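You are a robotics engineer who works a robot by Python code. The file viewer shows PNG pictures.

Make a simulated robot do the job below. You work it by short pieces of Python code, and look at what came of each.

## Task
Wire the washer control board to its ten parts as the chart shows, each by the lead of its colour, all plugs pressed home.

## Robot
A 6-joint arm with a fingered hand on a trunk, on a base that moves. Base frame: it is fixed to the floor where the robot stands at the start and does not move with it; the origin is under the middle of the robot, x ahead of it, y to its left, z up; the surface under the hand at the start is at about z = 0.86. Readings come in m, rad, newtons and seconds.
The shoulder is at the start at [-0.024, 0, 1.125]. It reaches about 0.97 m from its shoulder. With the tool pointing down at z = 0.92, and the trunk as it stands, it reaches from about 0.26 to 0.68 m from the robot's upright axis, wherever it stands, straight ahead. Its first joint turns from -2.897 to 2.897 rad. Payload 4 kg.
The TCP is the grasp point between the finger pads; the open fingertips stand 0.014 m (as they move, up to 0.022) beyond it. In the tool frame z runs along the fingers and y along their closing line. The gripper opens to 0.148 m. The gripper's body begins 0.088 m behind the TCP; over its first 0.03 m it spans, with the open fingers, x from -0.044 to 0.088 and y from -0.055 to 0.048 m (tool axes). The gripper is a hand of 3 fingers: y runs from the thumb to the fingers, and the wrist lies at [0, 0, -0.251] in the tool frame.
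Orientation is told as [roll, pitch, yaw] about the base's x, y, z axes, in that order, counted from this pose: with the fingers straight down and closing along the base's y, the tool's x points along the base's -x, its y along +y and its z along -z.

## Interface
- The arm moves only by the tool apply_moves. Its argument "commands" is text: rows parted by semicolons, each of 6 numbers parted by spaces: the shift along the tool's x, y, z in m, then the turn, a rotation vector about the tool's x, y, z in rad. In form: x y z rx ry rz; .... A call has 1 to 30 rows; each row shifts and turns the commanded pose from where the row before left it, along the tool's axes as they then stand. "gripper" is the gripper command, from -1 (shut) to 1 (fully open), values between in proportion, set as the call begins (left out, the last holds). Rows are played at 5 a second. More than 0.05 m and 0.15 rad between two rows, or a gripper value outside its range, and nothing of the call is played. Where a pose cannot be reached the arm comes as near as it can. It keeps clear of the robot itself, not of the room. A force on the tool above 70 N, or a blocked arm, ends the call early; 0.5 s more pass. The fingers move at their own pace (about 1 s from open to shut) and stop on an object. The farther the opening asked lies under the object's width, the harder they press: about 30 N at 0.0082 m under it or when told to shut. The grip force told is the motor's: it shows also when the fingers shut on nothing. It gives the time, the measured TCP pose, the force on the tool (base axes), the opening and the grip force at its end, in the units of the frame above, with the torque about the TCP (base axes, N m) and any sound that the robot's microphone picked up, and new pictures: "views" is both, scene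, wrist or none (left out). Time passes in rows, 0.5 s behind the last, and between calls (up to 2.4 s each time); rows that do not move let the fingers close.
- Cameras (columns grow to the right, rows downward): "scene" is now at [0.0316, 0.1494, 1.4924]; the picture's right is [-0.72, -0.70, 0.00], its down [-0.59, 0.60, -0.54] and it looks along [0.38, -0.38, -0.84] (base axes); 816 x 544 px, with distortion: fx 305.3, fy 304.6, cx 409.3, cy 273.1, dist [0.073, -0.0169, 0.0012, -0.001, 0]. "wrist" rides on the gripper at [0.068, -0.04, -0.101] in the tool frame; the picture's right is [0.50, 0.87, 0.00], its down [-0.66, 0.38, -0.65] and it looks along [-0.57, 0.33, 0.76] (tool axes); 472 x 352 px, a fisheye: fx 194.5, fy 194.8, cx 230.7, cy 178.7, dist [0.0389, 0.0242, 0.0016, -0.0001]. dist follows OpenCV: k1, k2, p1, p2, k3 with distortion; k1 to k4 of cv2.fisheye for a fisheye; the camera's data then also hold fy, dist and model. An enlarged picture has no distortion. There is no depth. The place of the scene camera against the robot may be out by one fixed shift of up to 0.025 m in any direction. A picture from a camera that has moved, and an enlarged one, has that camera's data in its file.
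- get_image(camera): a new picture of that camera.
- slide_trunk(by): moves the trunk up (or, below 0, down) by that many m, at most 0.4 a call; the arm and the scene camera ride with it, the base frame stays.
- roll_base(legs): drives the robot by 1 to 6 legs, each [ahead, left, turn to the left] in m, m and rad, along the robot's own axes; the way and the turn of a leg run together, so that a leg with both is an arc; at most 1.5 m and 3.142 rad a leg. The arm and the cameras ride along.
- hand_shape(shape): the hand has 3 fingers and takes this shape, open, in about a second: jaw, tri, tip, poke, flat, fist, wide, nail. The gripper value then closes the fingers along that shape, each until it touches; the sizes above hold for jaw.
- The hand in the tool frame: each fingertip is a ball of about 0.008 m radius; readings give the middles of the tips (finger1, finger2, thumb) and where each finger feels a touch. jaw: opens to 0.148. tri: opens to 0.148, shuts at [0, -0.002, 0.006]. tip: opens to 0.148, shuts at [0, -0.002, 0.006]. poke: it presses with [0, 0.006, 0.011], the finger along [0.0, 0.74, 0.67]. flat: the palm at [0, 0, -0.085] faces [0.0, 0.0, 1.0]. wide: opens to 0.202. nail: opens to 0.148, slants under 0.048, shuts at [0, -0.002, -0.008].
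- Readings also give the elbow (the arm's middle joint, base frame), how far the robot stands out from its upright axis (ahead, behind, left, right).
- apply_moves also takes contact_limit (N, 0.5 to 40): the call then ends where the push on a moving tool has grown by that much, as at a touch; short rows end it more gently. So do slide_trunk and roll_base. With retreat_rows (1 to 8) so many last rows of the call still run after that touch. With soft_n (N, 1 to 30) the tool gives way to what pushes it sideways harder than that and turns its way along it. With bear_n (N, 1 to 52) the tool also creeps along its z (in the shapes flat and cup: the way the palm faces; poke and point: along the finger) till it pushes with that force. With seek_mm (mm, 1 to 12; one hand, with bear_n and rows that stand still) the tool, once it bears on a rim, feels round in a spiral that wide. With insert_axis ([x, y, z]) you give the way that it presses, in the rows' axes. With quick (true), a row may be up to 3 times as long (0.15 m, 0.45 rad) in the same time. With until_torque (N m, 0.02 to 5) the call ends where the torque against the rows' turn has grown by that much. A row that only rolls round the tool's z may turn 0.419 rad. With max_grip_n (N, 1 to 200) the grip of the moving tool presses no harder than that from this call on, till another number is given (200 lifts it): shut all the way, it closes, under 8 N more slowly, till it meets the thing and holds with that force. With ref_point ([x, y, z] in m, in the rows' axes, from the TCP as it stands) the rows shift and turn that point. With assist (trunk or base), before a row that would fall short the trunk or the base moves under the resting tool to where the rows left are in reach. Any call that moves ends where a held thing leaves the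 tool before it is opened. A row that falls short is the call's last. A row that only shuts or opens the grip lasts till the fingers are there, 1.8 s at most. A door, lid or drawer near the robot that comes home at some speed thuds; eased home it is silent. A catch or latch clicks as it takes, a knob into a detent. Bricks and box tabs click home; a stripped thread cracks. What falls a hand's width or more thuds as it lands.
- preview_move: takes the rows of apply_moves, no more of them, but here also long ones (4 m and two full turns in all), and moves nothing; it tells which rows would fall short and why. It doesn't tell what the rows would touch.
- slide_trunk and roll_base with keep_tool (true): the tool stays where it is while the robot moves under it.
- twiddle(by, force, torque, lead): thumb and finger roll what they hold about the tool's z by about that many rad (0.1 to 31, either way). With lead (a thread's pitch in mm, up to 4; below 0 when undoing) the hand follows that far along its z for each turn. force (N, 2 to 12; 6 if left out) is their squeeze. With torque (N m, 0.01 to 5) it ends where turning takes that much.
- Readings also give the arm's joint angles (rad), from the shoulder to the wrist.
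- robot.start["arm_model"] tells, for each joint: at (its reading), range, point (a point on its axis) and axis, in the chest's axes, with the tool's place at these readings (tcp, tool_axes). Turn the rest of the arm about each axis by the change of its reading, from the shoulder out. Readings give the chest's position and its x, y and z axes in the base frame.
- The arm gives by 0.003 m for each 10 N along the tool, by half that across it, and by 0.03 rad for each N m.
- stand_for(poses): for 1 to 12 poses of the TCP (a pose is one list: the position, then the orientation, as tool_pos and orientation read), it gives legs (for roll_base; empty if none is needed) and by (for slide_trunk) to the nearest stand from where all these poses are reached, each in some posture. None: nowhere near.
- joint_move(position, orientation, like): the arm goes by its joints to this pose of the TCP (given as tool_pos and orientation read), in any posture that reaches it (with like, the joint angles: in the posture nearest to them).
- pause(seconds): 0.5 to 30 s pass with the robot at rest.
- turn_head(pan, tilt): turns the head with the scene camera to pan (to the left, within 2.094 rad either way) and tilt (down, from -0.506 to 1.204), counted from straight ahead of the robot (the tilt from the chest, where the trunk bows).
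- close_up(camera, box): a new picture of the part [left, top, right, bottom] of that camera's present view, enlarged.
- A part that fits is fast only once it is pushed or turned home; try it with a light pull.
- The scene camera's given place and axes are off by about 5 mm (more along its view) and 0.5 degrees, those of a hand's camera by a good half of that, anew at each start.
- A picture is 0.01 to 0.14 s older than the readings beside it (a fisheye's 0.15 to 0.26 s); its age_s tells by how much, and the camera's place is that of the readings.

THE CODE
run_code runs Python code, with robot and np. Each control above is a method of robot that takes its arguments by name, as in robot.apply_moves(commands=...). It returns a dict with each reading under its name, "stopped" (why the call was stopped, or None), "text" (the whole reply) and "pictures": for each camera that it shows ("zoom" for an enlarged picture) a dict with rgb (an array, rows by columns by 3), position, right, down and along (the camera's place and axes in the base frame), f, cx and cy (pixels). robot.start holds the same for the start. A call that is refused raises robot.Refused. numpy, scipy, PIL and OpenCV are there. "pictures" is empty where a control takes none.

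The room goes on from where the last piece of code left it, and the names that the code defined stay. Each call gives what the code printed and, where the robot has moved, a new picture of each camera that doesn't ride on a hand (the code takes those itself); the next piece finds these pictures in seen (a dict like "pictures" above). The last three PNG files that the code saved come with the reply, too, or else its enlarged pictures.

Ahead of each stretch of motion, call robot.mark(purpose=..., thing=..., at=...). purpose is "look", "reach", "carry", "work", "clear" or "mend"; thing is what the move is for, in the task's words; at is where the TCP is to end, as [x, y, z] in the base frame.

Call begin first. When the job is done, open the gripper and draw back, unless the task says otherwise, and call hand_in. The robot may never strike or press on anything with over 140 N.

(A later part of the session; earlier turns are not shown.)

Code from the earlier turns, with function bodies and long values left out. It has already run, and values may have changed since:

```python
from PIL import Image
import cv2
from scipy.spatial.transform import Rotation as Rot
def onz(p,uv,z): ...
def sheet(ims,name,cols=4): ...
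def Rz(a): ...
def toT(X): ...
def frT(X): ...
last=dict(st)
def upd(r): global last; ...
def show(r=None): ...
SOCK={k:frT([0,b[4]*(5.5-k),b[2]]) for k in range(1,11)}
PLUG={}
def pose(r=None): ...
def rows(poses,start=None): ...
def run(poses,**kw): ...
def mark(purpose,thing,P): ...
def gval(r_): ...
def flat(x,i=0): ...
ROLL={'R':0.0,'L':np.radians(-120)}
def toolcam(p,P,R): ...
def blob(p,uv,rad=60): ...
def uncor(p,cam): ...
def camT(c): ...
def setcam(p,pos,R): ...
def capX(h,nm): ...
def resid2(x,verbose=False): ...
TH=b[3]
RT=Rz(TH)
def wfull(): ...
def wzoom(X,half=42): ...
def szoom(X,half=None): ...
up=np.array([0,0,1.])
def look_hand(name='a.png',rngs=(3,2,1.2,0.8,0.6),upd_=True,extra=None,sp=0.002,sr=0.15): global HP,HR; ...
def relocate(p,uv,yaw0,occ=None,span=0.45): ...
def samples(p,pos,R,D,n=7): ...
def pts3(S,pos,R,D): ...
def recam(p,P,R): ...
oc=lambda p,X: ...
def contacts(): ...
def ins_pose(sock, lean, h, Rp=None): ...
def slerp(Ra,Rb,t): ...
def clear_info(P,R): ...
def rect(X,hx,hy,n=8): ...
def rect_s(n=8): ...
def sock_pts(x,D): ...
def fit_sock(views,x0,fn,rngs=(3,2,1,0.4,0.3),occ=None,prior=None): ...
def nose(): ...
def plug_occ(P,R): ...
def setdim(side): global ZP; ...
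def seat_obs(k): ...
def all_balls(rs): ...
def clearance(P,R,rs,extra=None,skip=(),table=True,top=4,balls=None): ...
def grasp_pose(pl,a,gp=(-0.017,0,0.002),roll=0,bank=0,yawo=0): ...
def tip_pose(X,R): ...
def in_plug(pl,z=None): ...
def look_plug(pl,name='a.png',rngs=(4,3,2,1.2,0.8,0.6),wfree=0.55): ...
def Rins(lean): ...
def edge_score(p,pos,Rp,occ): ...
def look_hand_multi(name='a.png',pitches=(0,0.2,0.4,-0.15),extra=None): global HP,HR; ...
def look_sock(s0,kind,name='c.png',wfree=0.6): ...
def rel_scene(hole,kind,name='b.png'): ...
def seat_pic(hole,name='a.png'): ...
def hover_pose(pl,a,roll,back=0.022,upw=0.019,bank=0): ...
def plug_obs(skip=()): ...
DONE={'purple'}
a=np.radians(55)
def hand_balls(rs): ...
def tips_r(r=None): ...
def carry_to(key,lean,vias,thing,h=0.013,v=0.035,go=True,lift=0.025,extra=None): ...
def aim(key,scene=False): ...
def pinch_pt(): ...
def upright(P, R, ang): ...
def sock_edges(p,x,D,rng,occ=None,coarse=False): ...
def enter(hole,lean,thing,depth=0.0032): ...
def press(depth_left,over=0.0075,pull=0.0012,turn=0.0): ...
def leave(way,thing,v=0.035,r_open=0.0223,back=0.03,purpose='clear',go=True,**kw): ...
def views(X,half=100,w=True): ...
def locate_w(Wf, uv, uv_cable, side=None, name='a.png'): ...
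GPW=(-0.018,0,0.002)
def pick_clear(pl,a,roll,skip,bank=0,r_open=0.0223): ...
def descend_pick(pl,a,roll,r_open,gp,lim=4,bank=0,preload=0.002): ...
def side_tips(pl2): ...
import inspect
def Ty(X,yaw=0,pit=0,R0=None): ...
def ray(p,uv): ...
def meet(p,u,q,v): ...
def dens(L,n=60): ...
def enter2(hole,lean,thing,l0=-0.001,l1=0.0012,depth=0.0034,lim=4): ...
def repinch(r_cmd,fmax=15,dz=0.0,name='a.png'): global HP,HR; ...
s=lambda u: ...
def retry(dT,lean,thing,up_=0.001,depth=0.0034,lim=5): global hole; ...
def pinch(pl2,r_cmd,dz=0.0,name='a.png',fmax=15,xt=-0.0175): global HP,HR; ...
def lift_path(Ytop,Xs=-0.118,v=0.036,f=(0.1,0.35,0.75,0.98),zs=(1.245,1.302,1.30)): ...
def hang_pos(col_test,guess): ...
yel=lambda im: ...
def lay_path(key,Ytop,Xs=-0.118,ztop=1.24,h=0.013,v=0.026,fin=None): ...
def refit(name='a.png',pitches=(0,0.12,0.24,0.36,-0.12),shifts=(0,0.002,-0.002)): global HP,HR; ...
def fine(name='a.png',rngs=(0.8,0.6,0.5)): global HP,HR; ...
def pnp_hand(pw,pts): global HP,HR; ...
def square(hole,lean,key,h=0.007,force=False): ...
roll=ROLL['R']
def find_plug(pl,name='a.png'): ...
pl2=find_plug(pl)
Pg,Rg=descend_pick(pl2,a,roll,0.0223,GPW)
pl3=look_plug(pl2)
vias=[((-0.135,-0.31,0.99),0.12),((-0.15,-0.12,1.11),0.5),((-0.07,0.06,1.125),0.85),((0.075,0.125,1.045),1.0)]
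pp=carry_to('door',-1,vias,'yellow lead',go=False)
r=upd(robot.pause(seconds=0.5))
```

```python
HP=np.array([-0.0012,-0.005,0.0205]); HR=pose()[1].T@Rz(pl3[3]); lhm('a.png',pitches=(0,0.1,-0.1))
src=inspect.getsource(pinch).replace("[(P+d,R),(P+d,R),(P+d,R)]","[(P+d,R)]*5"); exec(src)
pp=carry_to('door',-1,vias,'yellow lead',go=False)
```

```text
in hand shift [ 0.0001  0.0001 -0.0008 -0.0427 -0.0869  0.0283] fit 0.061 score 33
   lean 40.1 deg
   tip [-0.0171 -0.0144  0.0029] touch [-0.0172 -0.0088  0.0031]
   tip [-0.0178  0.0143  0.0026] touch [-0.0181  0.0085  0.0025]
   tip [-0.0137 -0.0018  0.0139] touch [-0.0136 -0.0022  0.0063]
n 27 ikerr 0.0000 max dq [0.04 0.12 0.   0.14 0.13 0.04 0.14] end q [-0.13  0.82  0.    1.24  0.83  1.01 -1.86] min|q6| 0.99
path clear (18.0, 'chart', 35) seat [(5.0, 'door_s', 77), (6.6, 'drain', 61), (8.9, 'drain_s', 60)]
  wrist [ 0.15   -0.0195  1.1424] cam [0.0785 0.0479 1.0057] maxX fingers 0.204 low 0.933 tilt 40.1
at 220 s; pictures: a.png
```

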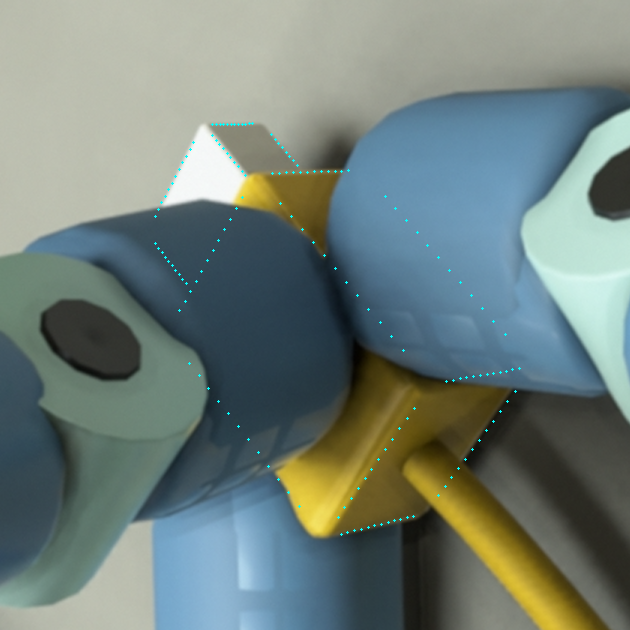

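```python
def relax(lean_deg):
    global HP,HR
    ang=np.arccos(HR[2,0])-np.radians(lean_deg); G=pinch_pt(); Rd=Rot.from_rotvec(HR[:,1]*ang).as_matrix(); HP=G+Rd@(HP-G); HR=Rd@HR; print('lean',np.degrees(np.arccos(HR[2,0])))
relax(36)
pp=carry_to('door',-1,vias,'yellow lead',h=0.012)
refit(pitches=(0,0.12,-0.12),shifts=(0,)); hole=look_sock(SOCK['door'],'part'); print(toT(hole))
```

```text
lean 36.00022882274252
n 27 ikerr 0.0000 max dq [0.04 0.12 0.   0.14 0.13 0.04 0.13] end q [-0.15  0.81  0.    1.23  0.74  0.99 -1.78] min|q6| 0.99
path clear (18.0, 'chart', 35) seat [(5.9, 'door_s', 77), (11.3, 'drain', 61), (11.7, 'drain_s', 61)]
  wrist [ 0.15   -0.0053  1.1528] cam [0.0785 0.0522 1.0116] maxX fingers 0.204 low 0.934 tilt 36.0
t 225.9 stop None T [0.1511 0.1412 0.9494] F [0.1, -0.2, -1.6] M [-0.02, 0.01, -0.01] gap 0.0149 gf 15.1
    {'fingertips': [[0.0124, 0.0029, 0.0049], [-0.0151, 0.0049, 0.0046], [-0.0002, -0.0076, 0.0008]], 'touch': [[0.0072, 0.0028, 0.0051], [-0.0105, 0.0053, 0.0048], [0.0011, -0.0024, 0.0057]], 'joint angles': [-0.15, 0.808, 0.0, 1.229, 0.733, 0.993, -1.784], "joints allow a turn about the tool's z of": [4.712, -1.222]}
in hand shift [-0.0001 -0.      0.0001 -0.0035  0.0014 -0.0014] fit 0.016 score 23
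   lean 35.0 deg
   tip [-0.017  -0.0141  0.0002] touch [-0.0167 -0.0089  0.0009]
   tip [-0.018   0.0134  0.0023] touch [-0.0181  0.0089  0.0013]
   tip [-0.0142 -0.003   0.0127] touch [-0.0131 -0.0034  0.0055]
socket shift [-0.0015 -0.0019  0.    ] yaw 0.001 fit 0.038 | free [-0.0003 -0.0003 -0.0017] 0.009 [8 8 8 8] | nose-hole [ 0.     -0.0014  0.0136]
[0.1527 0.1501 0.9077]
at 226 s; pictures: scene, a.png, c.png
```

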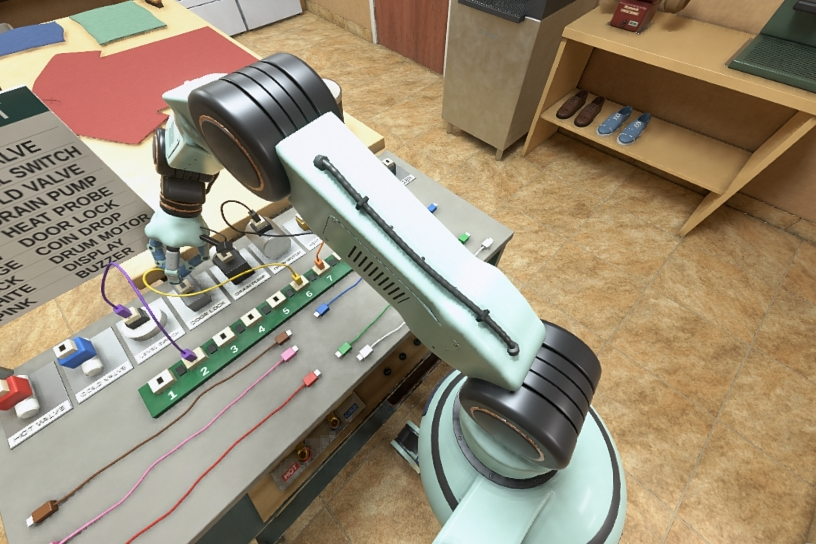

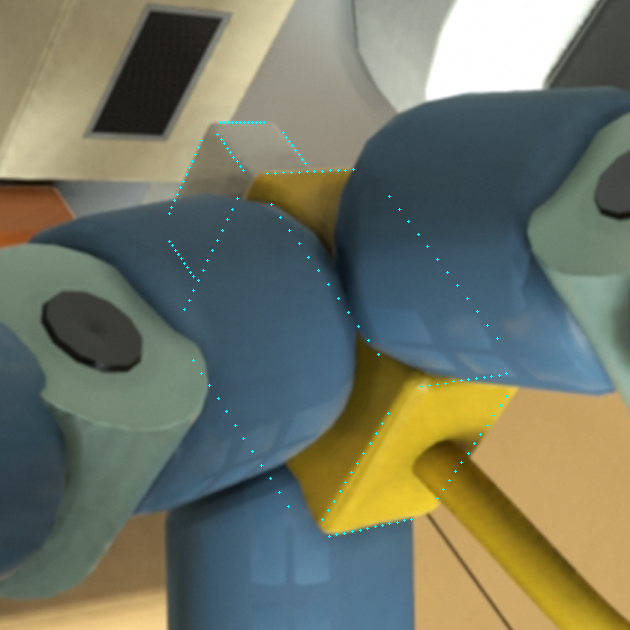

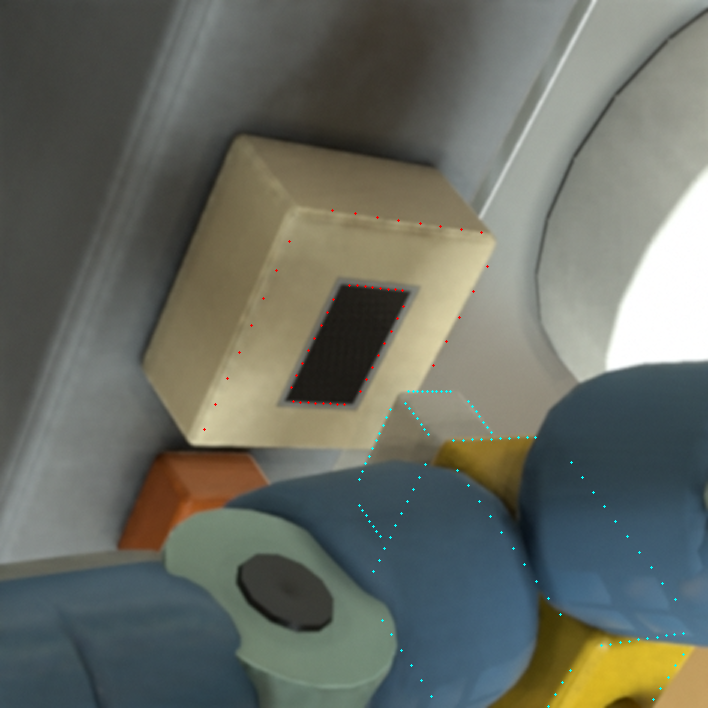

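```python
mark('work','yellow lead',ins_pose(hole,-1,-0.009)[0])
hole=square(hole,-1,'door',h=0.0075,force=True); h2=rel_scene(hole,'part'); print((h2-hole)@RT)
```

```text
turn 0.086
t 226.8 stop None T [0.1498 0.1434 0.943 ] F [-0.5, -1.0, -1.4] M [0.02, -0.01, 0.04] gap 0.0141 gf 14.7
    {'fingertips': [[0.0124, 0.0029, 0.0049], [-0.0151, 0.0049, 0.0046], [0.0002, -0.0067, 0.002]], 'touch': [[0.0073, 0.0031, 0.0041], [-0.0108, 0.0051, 0.0042], [0.001, -0.0022, 0.0061]], 'joint angles': [-0.162, 0.782, 0.0, 1.299, 0.752, 0.901, -1.74], "joints allow a turn about the tool's z of": [4.712, -1.222]}
fine [ 0.      0.0001 -0.0002  0.0052  0.0062  0.003 ] fit 0.024 score 21 lean 34.6
   tip [-0.0171 -0.0141  0.0004] touch [-0.0178 -0.009   0.0013]
   tip [-0.018   0.0134  0.0023] touch [-0.0186  0.0091  0.0018]
   tip [-0.0138 -0.0032  0.0113] touch [-0.013  -0.0033  0.0053]
socket shift [-0.0003 -0.0001  0.    ] yaw -0.000 fit 0.009 | free [-0.0001  0.0001 -0.0003] 0.006 [3 8 7 8] | nose-hole [-0.0004  0.0005  0.0073]
scene fits 0.03 0.06 wrist [-0.0004  0.0005  0.0073] joint [-0.0012 -0.0005  0.0082] scene resid [0.     0.0004 0.0001]
[ 0.0008  0.001  -0.0009]
at 227 s; pictures: scene, a.png, c.png, b.png
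```

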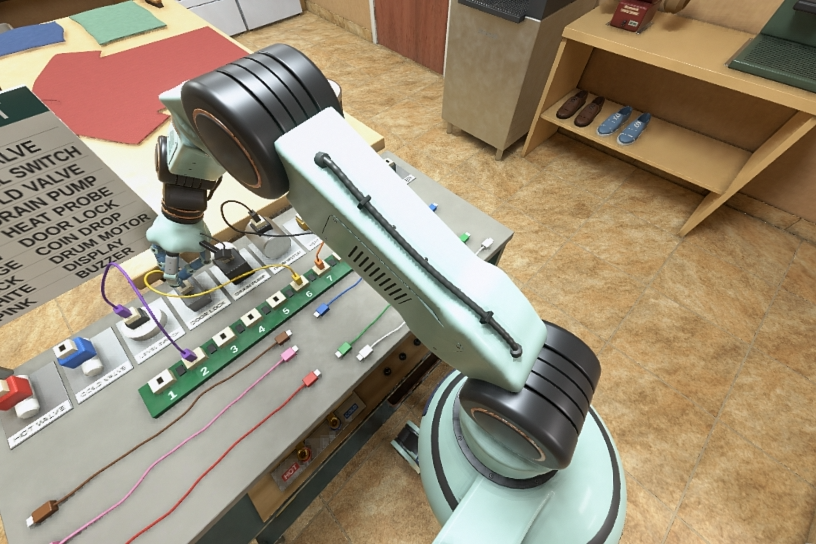

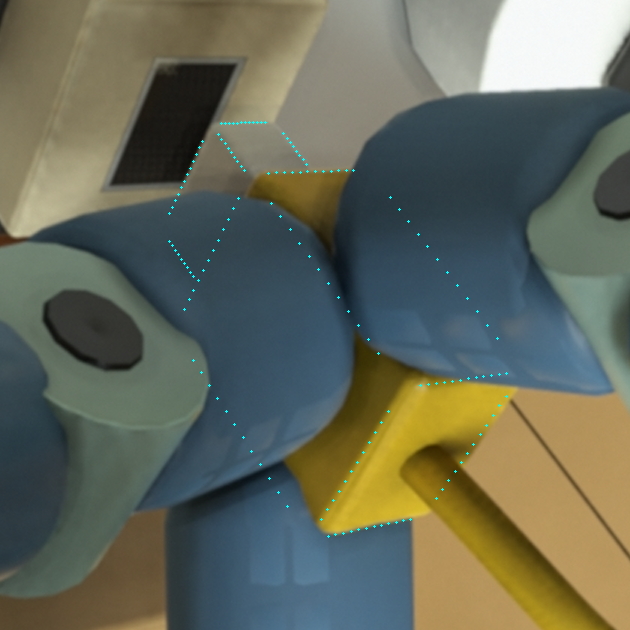

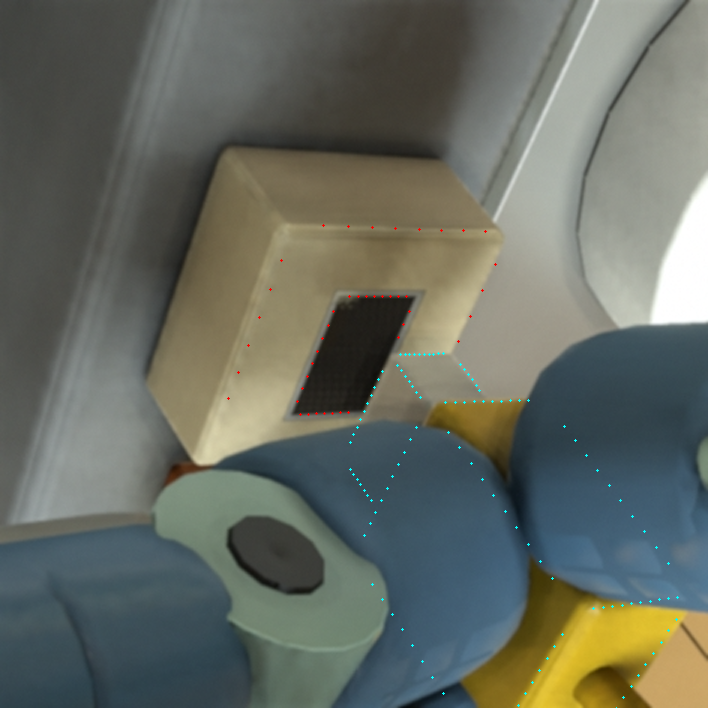

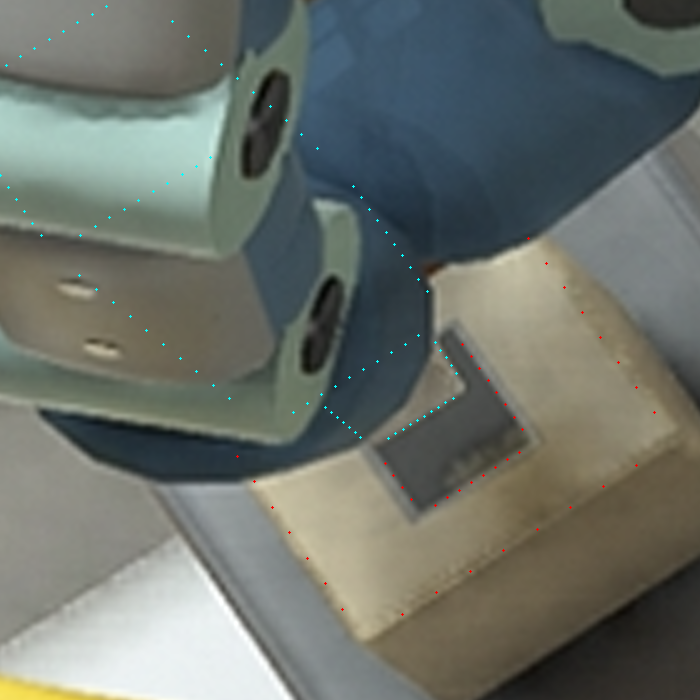

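```python
hole=h2; enter2(hole,-1,'yellow lead',l0=0.0,l1=0.0005,depth=0.003,lim=3.5)
```

```text
t 229.2 stop stopped in row 9: the force on the tool changed by as much as was asked; the commanded pose now lies on the row's line, as far along as the tool got T [0.1523 0.1445 0.9369] F [0.5, 0.4, 0.1] M [0.01, 0.02, -0.01] gap 0.0146 gf 14.4
    {'fingertips': [[0.0111, 0.0027, 0.0049], [-0.0151, 0.0049, 0.0046], [0.0002, -0.0067, 0.002]], 'touch': [[0.0064, 0.0025, 0.0051], [-0.0115, 0.0052, 0.0051], [0.0017, -0.0018, 0.0061]], 'joint angles': [-0.166, 0.798, 0.0, 1.288, 0.749, 0.892, -1.749], "joints allow a turn about the tool's z of": [4.712, -1.222], 'stopped in row 9': "the force on the tool changed by as much as was asked; the commanded pose now lies on the row's line, as far along as the tool got"}
nose-hole [0.0014 0.0005 0.0021] rows 11
at 229 s; pictures: scene, a.png
```

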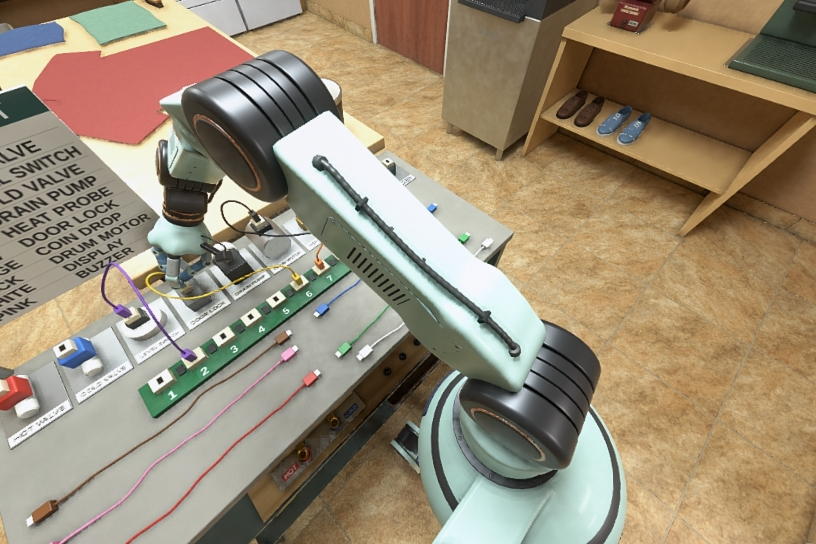

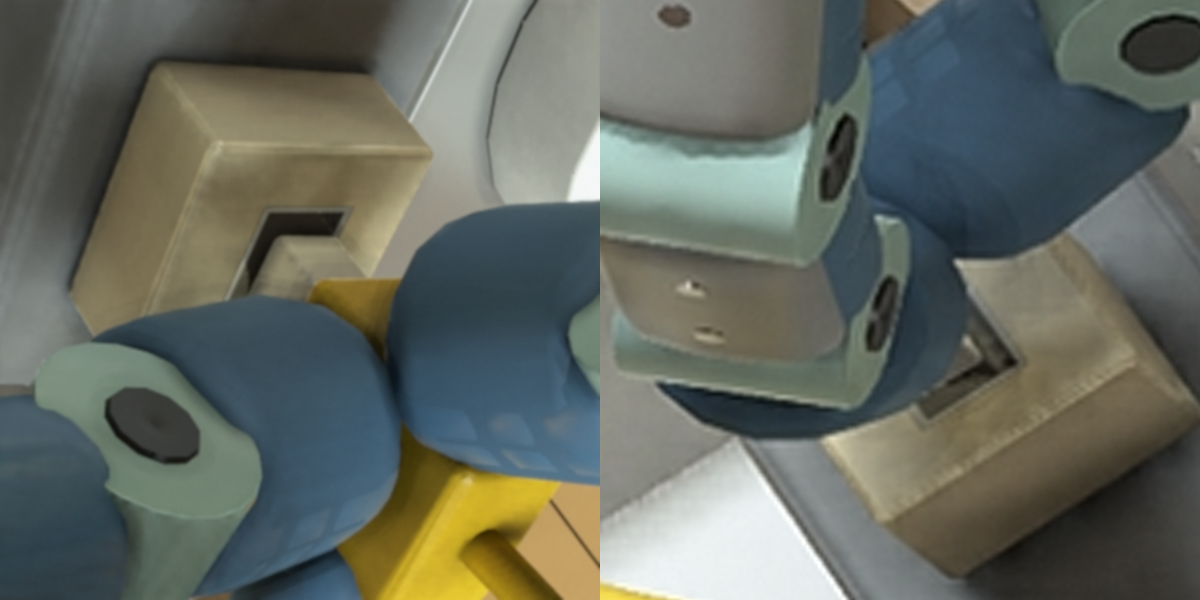

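```python
def corner_pics(hole,name='a.png'):
    pw=wzoom(hole+up*0.002,14); ps=szoom(hole+up*0.002,10)
    sheet([cv2.resize(pw['rgb'],(708,708),interpolation=cv2.INTER_CUBIC),cv2.resize(ps['rgb'][135:406,272:543],(708,708),interpolation=cv2.INTER_CUBIC)],name); return pw,ps
def corner_solve(pw,ps,hw,nw,hs=None,ns=None):
    # hole corner and nose corner in the wrist (left) and scene (right) halves -> nose corner minus hole corner (T frame)
    z=hole[2]; A=onz(pw,np.array([hw,nw])/1.5,z); dw=(A[1]-A[0])@RT; v=(A[1]-pw['position'])@RT; sw=v/-v[2]
    if hs is None: print('wrist',dw*1000,sw); return dw
    U=(np.array([hs,ns])-[708,0])*271/708+[272,135]; B_=onz(ps,U,z); ds=(B_[1]-B_[0])@RT; v=(B_[1]-ps['position'])@RT; ss=v/-v[2]
    k=(sw-ss)[:2]; h=(dw-ds)[:2]@k/(k@k); d=(dw-sw*h)*0.6+(ds-ss*h)*0.4; print('wrist',dw*1000,'scene',ds*1000,'height',h*1000,'->',d*1000); return d
pw,ps=corner_pics(hole)
```

```text
at 229 s; pictures: a.png
```

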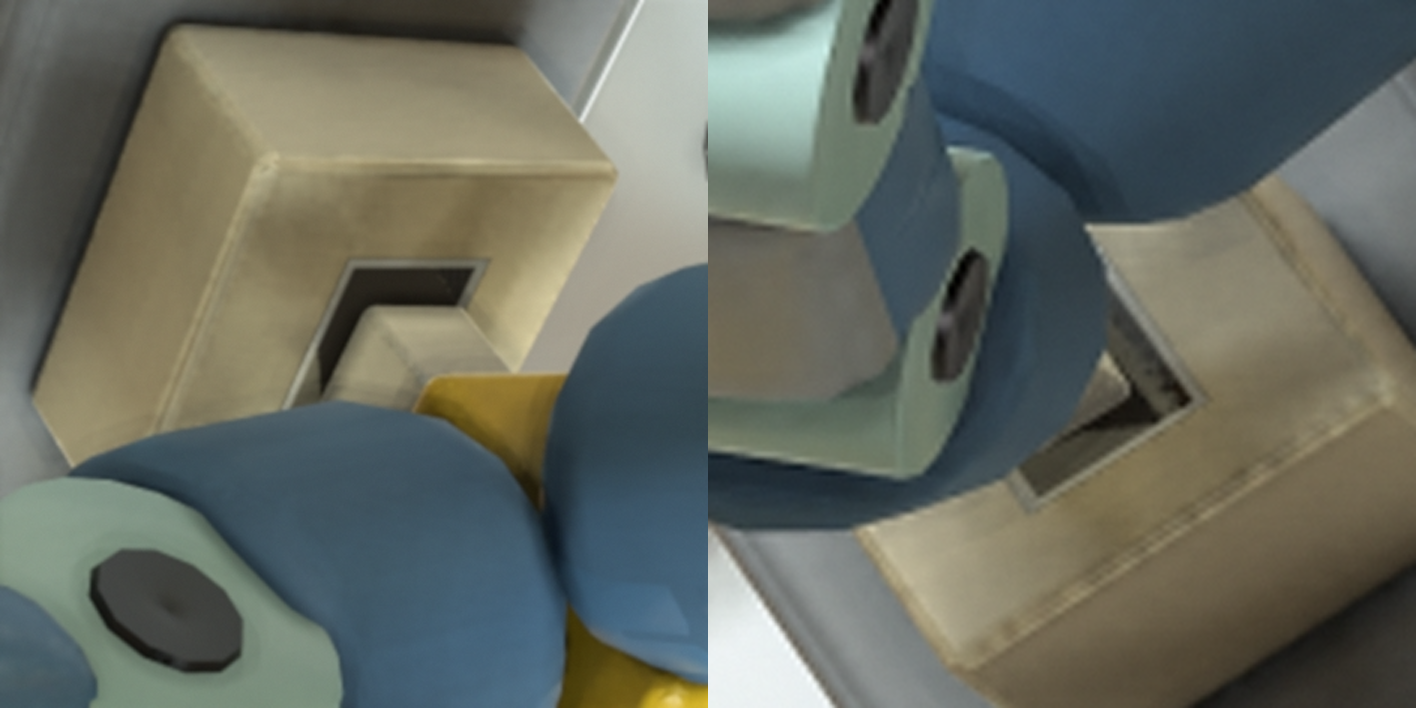

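```python
d=corner_solve(pw,ps,(353,267),(370,306),(1194,399),(1133,391))
```

```text
wrist [2.7651 2.4073 0.    ] scene [2.761 2.056 0.   ] height 0.428345886500518 -> [2.3721 1.9883 0.4283]
at 229 s; pictures: none, as the robot has not moved
```

```python
retry([-0.0016,-0.0013],-1,'yellow lead',up_=0.0004,depth=0.0038)
```

```text
t 230.9 stop None T [0.1503 0.1435 0.9337] F [-1.5, -0.2, 3.8] M [0.03, 0.01, 0.01] gap 0.0133 gf 14.7
    {'mean force': [-0.1, -0.65, 3.46], 'fingertips': [[0.0111, 0.0027, 0.0049], [-0.0151, 0.0049, 0.0046], [0.0002, -0.0067, 0.002]], 'touch': [[0.0072, 0.0029, 0.0053], [-0.0114, 0.0055, 0.005], [0.0011, -0.0019, 0.006]], 'joint angles': [-0.166, 0.796, 0.0, 1.299, 0.754, 0.887, -1.758], "joints allow a turn about the tool's z of": [4.712, -1.222]}
[-0.0004  0.0003 -0.0032]
at 231 s; pictures: scene, a.png
```

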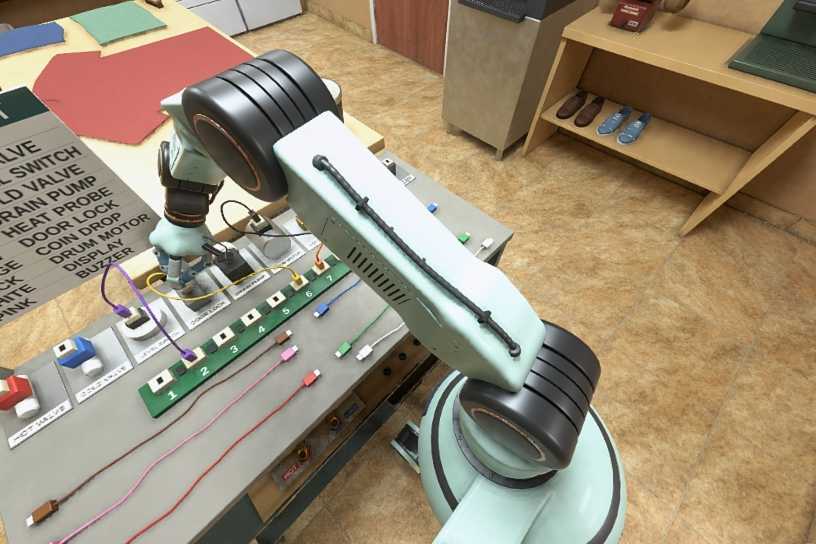

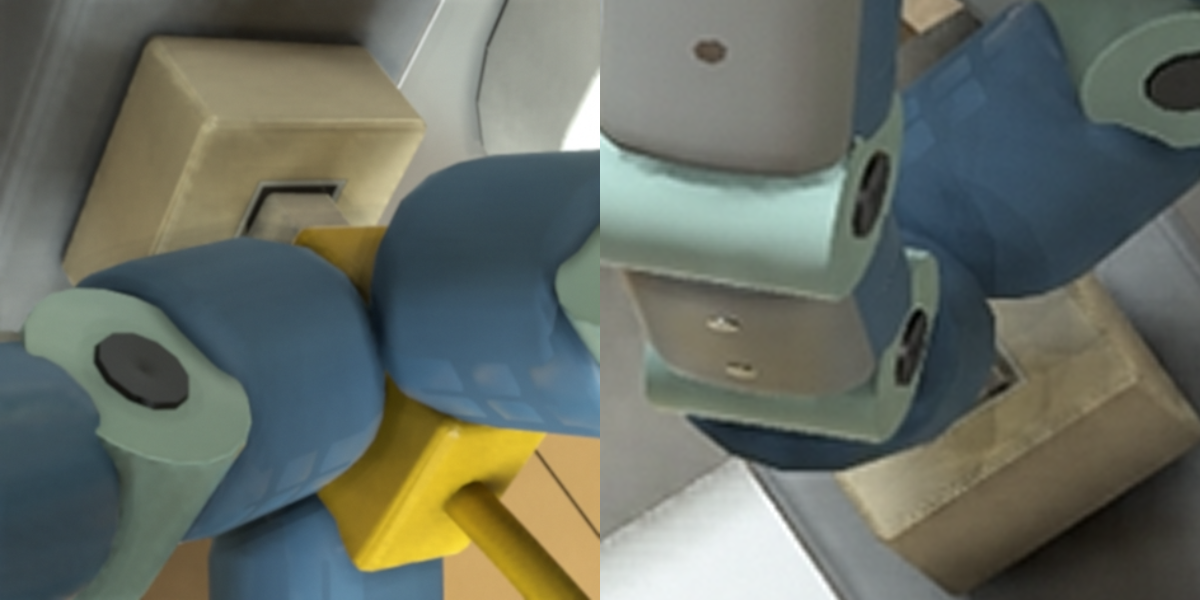

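```python
r=press(0.0046,over=0.008,pull=0.0018,turn=np.radians(6)); seat_pic(hole)
```

```text
t 233.6 stop None T [0.1505 0.1453 0.9279] F [2.8, -1.4, -0.6] M [0.02, -0.02, -0.02] gap 0.0143 gf 15.2
    {'mean force': [2.33, -1.28, -1.65], 'fingertips': [[0.0121, 0.0021, 0.0046], [-0.0156, 0.0039, 0.0052], [-0.0002, -0.0062, 0.0009]], 'touch': [[0.005, 0.0012, 0.0043], [-0.0115, 0.0037, 0.0052], [0.0003, -0.0013, 0.0037]], 'joint angles': [-0.202, 0.794, 0.0, 1.274, 0.604, 0.864, -1.621], "joints allow a turn about the tool's z of": [4.538, -1.396], 'heard': 'snap'}
sunk [ 0.0002  0.0017 -0.0058]
at 234 s; pictures: scene, a.png
```

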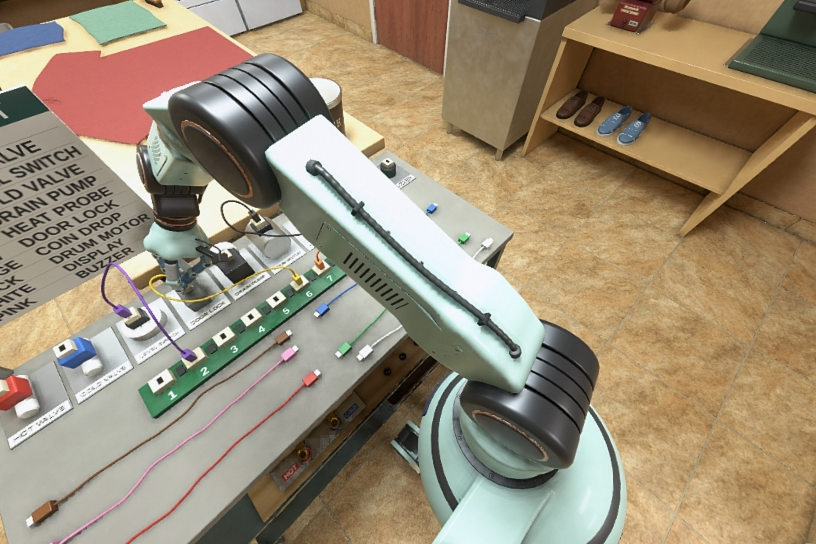

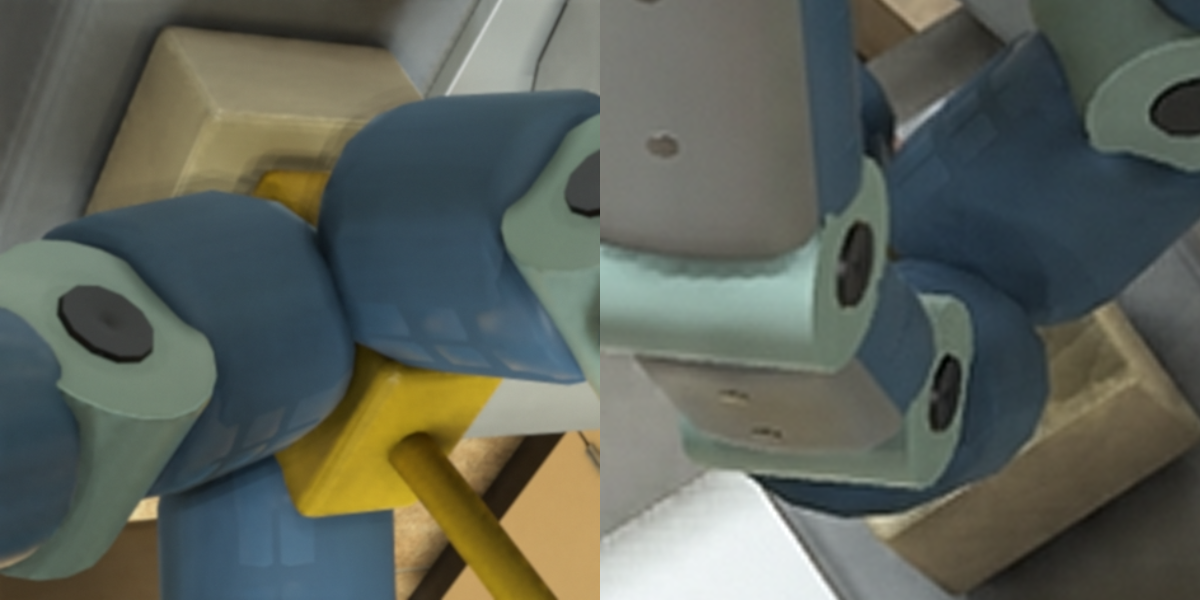

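```python
DONE.add('yellow'); seat_obs('door'); setdim(False)
pl=PLUG[('brown','L')].copy(); roll=ROLL['L']; print(toT(pl[:3]),pl[3]-TH, pick_clear(pl,a,roll,[('brown','L')]))
Ph,Rh=hover_pose(pl,a,roll); P,R=pose()
way=[(frT([0.125,0.10,1.07]),slerp(R,Rh,0.06)),(frT([-0.01,0.12,1.15]),slerp(R,Rh,0.35)),(frT([-0.11,0.30,1.07]),slerp(R,Rh,0.8)),(Ph+up*0.03-Rz(pl[3])[:,0]*0.015-RT[:,0]*0.008,Rh),(Ph,Rh)]
pp=leave(way,'brown lead',go=False,v=0.04); r=robot.preview_move(commands='; '.join(rows(pp)[:30])); print(r['text'][:200])
```

```text
[-0.0621  0.4881  0.8667] 1.527334007226115 [(np.float64(15.5), 'pinkL', 0), (61.9, 'board', 84), (74.7, 's1', 81)]
n 23 ikerr 0.0000 max dq [0.08 0.11 0.   0.12 0.16 0.09 0.06] end q [-0.7   0.83  0.    1.67  1.85  0.61 -1.49] min|q6| 0.60
path clear (16.3, 'table', 51)
every row is in reach
fingertips at the last pose, as now bent (base frame): [[0.629, 0.174, 0.906], [0.64, 0.156, 0.887], [0.625, 0.163, 0.897]]
at 234 s; pictures: scene
```

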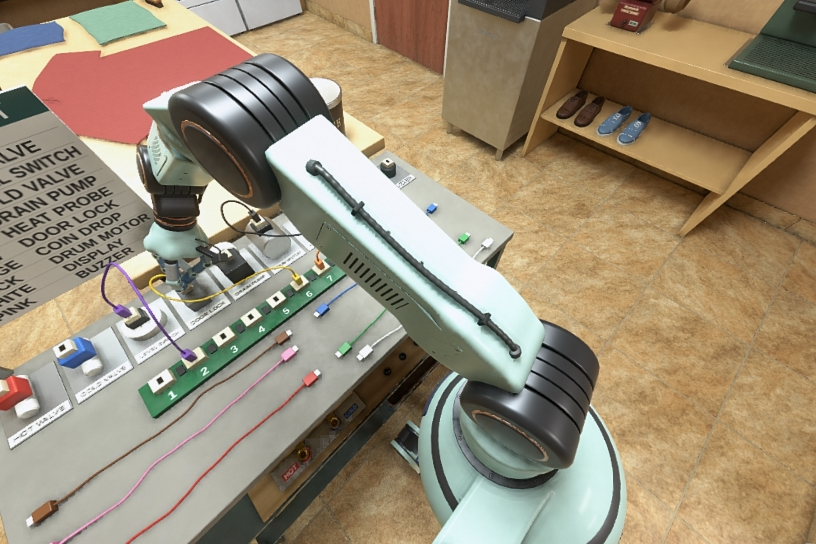

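```python
pp=leave(way,'brown lead',purpose='reach',v=0.04)
pl2=find_plug(pl)
```

```text
n 23 ikerr 0.0000 max dq [0.08 0.11 0.   0.12 0.16 0.09 0.06] end q [-0.7   0.83  0.    1.67  1.85  0.61 -1.49] min|q6| 0.60
path clear (16.3, 'table', 51)
t 238.5 stop None T [-0.0647  0.4494  0.9007] F [1.4, -0.2, -0.5] M [-0.03, -0.04, -0.01] gap 0.0293 gf 0.2
    {'fingertips': [[0.0191, 0.0111, 0.006], [-0.0193, 0.0109, 0.0067], [-0.0004, -0.0223, 0.0062]], 'joint angles': [-0.698, 0.822, 0.0, 1.677, 1.841, 0.609, -1.478], "joints allow a turn about the tool's z of": [4.363, -1.396]}
score 33.80797450496305 [-0.0003 -0.002   0.    ]
plug moved by [ 0.0022  0.0028 -0.0034] 0.014 fit 0.074 free dz -0.0049 0.041 | T [-0.0601  0.4889  0.8633] yaw 1.524
at 238 s; pictures: scene, a.png
```

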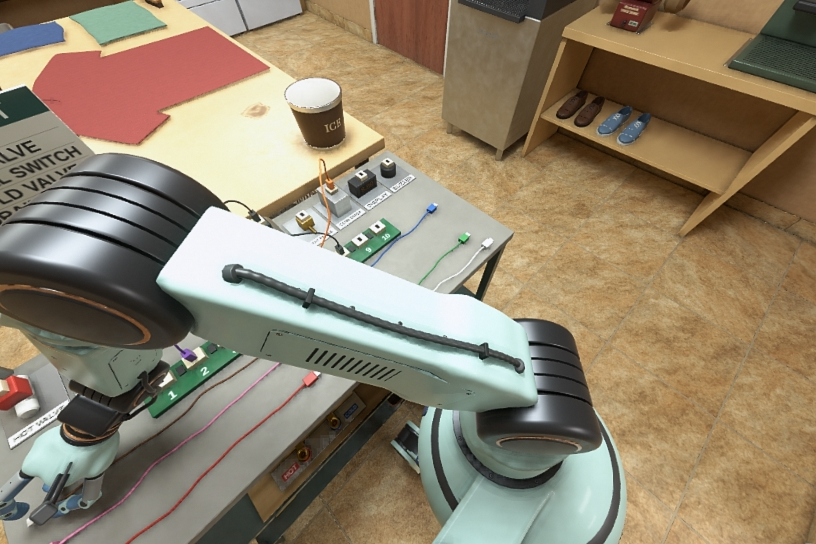

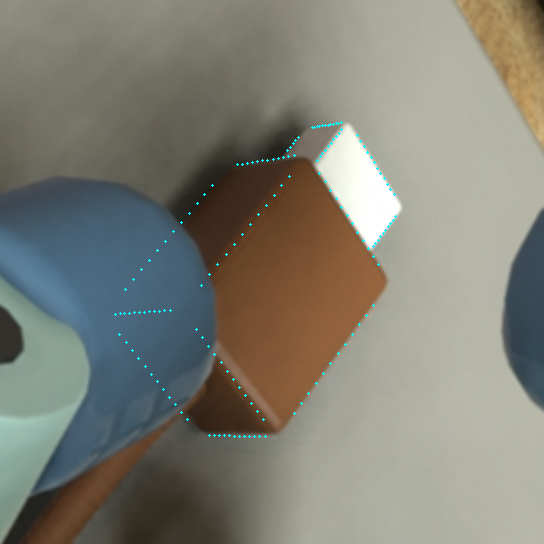

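```python
pl2=look_plug(pl2,None,rngs=(1.2,0.8,0.6),wfree=0.4)
Pg,Rg=grasp_pose(pl2,a,gp=GPW,roll=roll); mark('reach','brown lead',Pg)
Pg,Rg=descend_pick(pl2,a,roll,0.0223,GPW)
pl3=look_plug(pl2); print(side_tips(pl3))
```

```text
plug moved by [ 0.0004 -0.0003  0.0024] -0.07 fit 0.06 free dz -0.0025 0.031 | T [-0.0597  0.4886  0.8657] yaw 1.454
t 241.6 stop None T [-0.061   0.4701  0.8815] F [-2.6, -0.2, 5.8] M [0.01, 0.15, 0.02] gap 0.027 gf 0.1
    {'fingertips': [[0.0191, 0.0111, 0.006], [-0.0193, 0.0109, 0.0067], [-0.0004, -0.0223, 0.0062]], 'touch': [None, None, [-0.0054, -0.0232, 0.0153]], 'joint angles': [-0.738, 0.88, 0.0, 1.635, 2.011, 0.564, -1.562], "joints allow a turn about the tool's z of": [4.538, -1.396], 'a touch in row 9; it went on from row 12': ''}
off target [ 0.0007 -0.0016  0.0036] tips z [np.float64(0.036), np.float64(0.0082), np.float64(0.0083)]
plug moved by [-0.0022 -0.0017  0.0015] 0.09 fit 0.035 free dz 0.0007 0.032 | T [-0.0619  0.487   0.8672] yaw 1.544
[[-0.0194 -0.0203  0.0012]
 [-0.0165  0.0178  0.0013]]
at 242 s; pictures: scene, a.png
```

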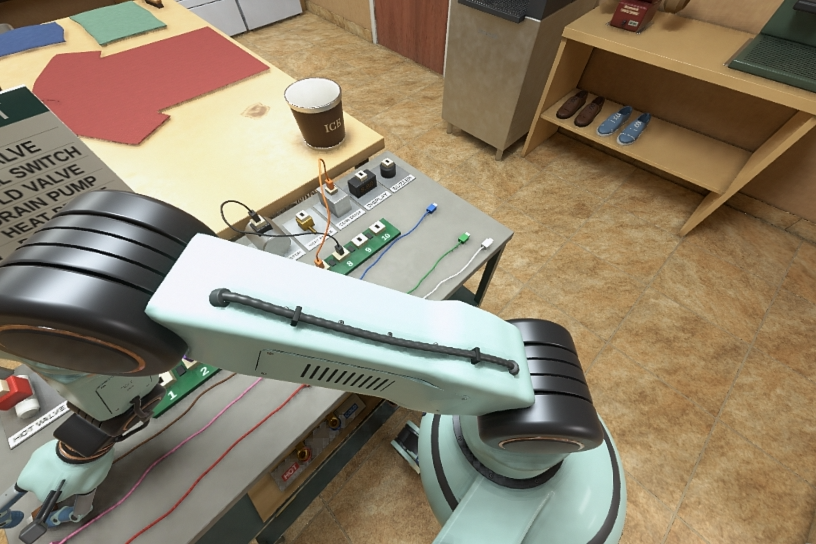

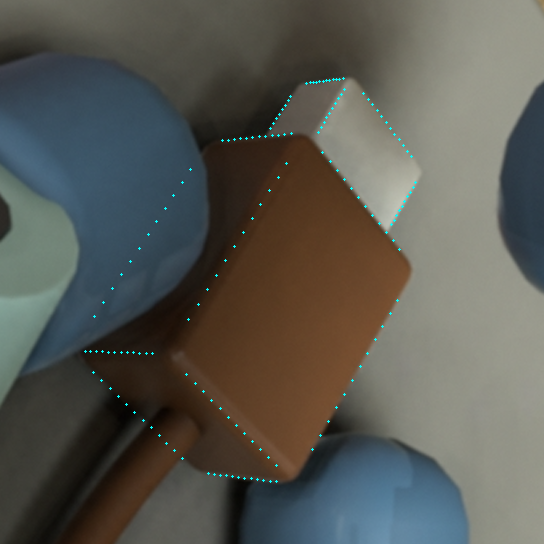

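```python
def pinch(pl2,r_cmd,dz=0.0,name='a.png',fmax=15,xt=-0.0178):
    global HP,HR
    P,R=pose(); Rp=Rz(pl2[3]); t=np.array(last['fingertips']); z=(P+t@R.T)[:,2]; side=np.argsort(z)[:2]
    c=P+R@t[side].mean(0); off=Rp.T@(c-pl2[:3]); d=-Rp[:,1]*off[1]*0.7+up*dz+Rp[:,0]*(xt-off[0])*0.7
    zz=Rp.T@R[:,2]; ang=-np.arctan2(zz[1],zz[0]); ang=ang*0.9 if abs(ang)>0.03 else 0; Rn=Rz(ang)@R; Pn=c+Rz(ang)@(P-c)+d
    r=run([(Pn,Rn)]*5,gripper=gval(r_cmd),max_grip_n=fmax)
    t2=np.array(last['fingertips']); H0=Rn.T@(pl2[:3]-Pn+up*0.0015); HR0=Rn.T@Rp; sh=t2[side].mean(0)-t[side].mean(0); best=None
    for k in (0.0,0.6):
        HP=H0+sh*k; HR=HR0.copy(); s_=lhm(None,(0,0.12,-0.1),quiet=True)
        if best is None or s_>best[0]: best=(s_,HP.copy(),HR.copy())
    HP,HR=best[1:]; lhm(name,(0,)); print(HP)
pinch(pl3,0.012,dz=-0.001,fmax=14)
```

```text
t 243.1 stop None T [-0.0616  0.47    0.8785] F [-0.4, -0.2, 2.5] M [0.04, 0.08, 0.01] gap 0.0165 gf 13.9
    {'mean force': [-0.59, 0.41, 2.22], 'fingertips': [[0.0031, 0.0022, 0.0016], [-0.0126, 0.0104, 0.0048], [-0.0002, -0.0153, 0.0056]], 'touch': [[-0.002, 0.0044, 0.0086], [-0.0106, 0.0055, 0.0045], [-0.0016, -0.0112, 0.0064]], 'joint angles': [-0.717, 0.902, 0.0, 1.592, 1.861, 0.602, -1.478], "joints allow a turn about the tool's z of": [4.363, -1.396]}
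in hand shift [ 0.0001 -0.0001 -0.0002 -0.0009 -0.0033  0.0017] fit 0.025 score 28
   lean 34.7 deg
   tip [-0.0147 -0.0005  0.0129] touch [-0.0113 -0.0049  0.0059]
   tip [-0.0191 -0.0144  0.0023] touch [-0.0191 -0.0091  0.0022]
   tip [-0.0164  0.014   0.002 ] touch [-0.0157  0.0097  0.002 ]
[ 0.0016 -0.0002  0.021 ]
at 243 s; pictures: scene, a.png
```

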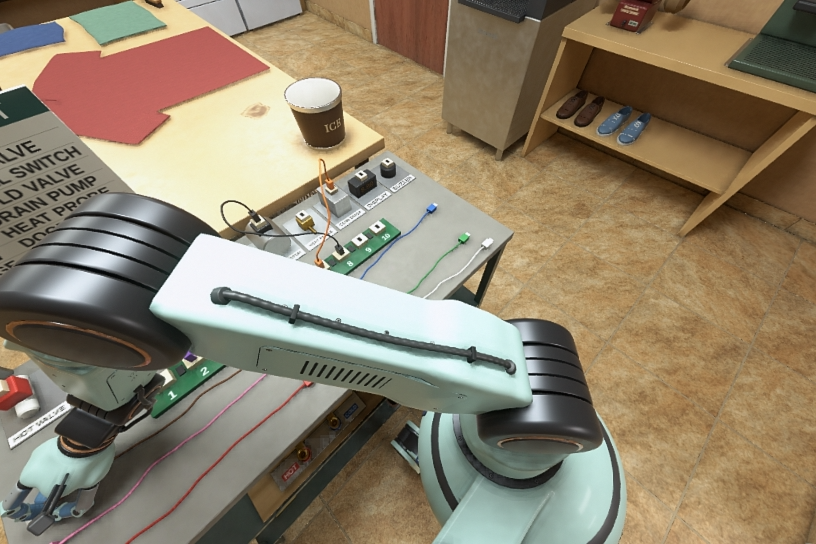

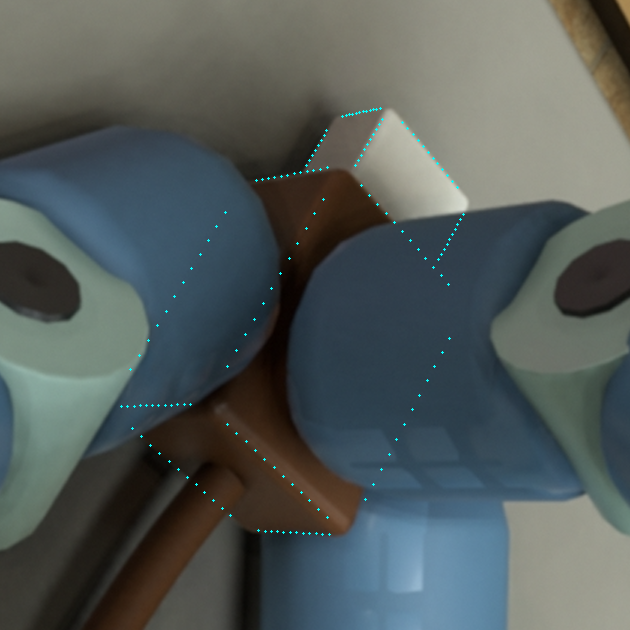

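```python
pp,ok=lift_path(-0.268,Xs=-0.138,f=(0.45,0.5,0.55,0.85),zs=(1.24,1.295,1.29),v=0.036)
if ok:
    mark('carry','brown lead',pp[-1][0]); run(pp)
```

```text
n 29 ikerr 0.0000 max dq [0.1  0.09 0.   0.06 0.1  0.1  0.1 ] end q [ 0.77 -0.    0.    1.56  0.41  1.75 -1.24] min|q6| 0.59
every row is in reach
fingertips at the last pose, as now bent (base frame): [[0.369, -0.504, 1.271], [0.382, -0.515, 1.264], [0.354, -0.508, 1.263]]
t 249.4 stop None T [-0.1424 -0.2679  1.271 ] F [0.8, 0.0, -0.7] M [0.0, 0.01, -0.02] gap 0.0164 gf 6.2
    {'fingertips': [[0.0045, 0.0026, 0.0018], [-0.013, 0.0097, 0.0046], [-0.0003, -0.0155, 0.0051]], 'touch': [None, [-0.0118, 0.004, 0.005], [-0.0034, -0.0113, 0.0052]], 'joint angles': [0.78, -0.012, 0.0, 1.58, 0.417, 1.747, -1.251], "joints allow a turn about the tool's z of": [4.189, -1.745]}
at 250 s; pictures: scene
```

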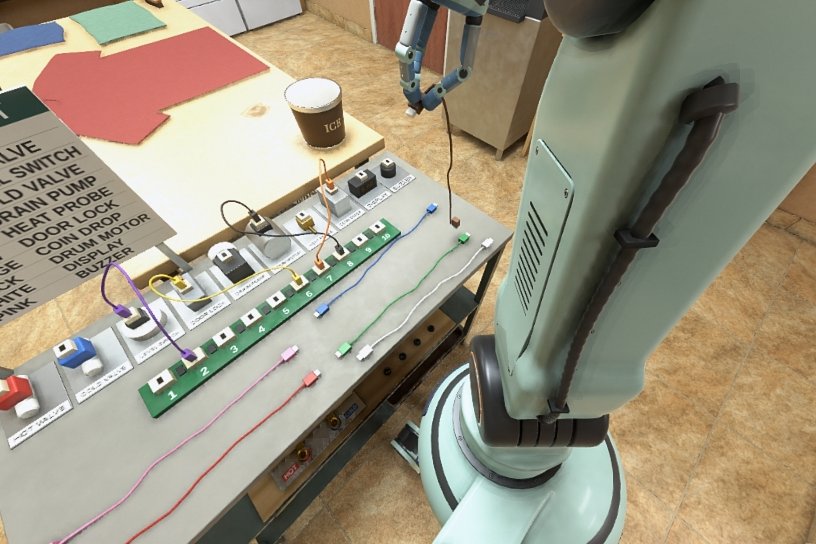

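```python
refit(pitches=(0,0.12,-0.12),shifts=(0,))
brn=lambda im:(im[...,0]>70)&(im[...,0]<190)&(im[...,0]-im[...,1]>25)&(im[...,1]-im[...,2]>10)&(im[...,1]<120)
g=frT([-0.138,-0.34,0.905])
for i in range(3): X,Sf=hang_pos(brn,g); print(X)
Image.fromarray(cv2.resize(Sf['rgb'][100:330,280:560],None,fx=3,fy=3,interpolation=cv2.INTER_CUBIC)).save('b.png')
```

```text
in hand shift [ 0.0001  0.0001 -0.0007  0.0175 -0.004  -0.026 ] fit 0.035 score 34
   lean 36.3 deg
   tip [-0.0127  0.      0.0147] touch None
   tip [-0.018  -0.0142  0.0031] touch [-0.0185 -0.0086  0.0017]
   tip [-0.0173  0.014   0.0026] touch [-0.0178  0.0088  0.0019]
None
[-0.1273 -0.3436  0.905 ]
[-0.1271 -0.3427  0.905 ]
at 256 s; pictures: a.png, b.png
```

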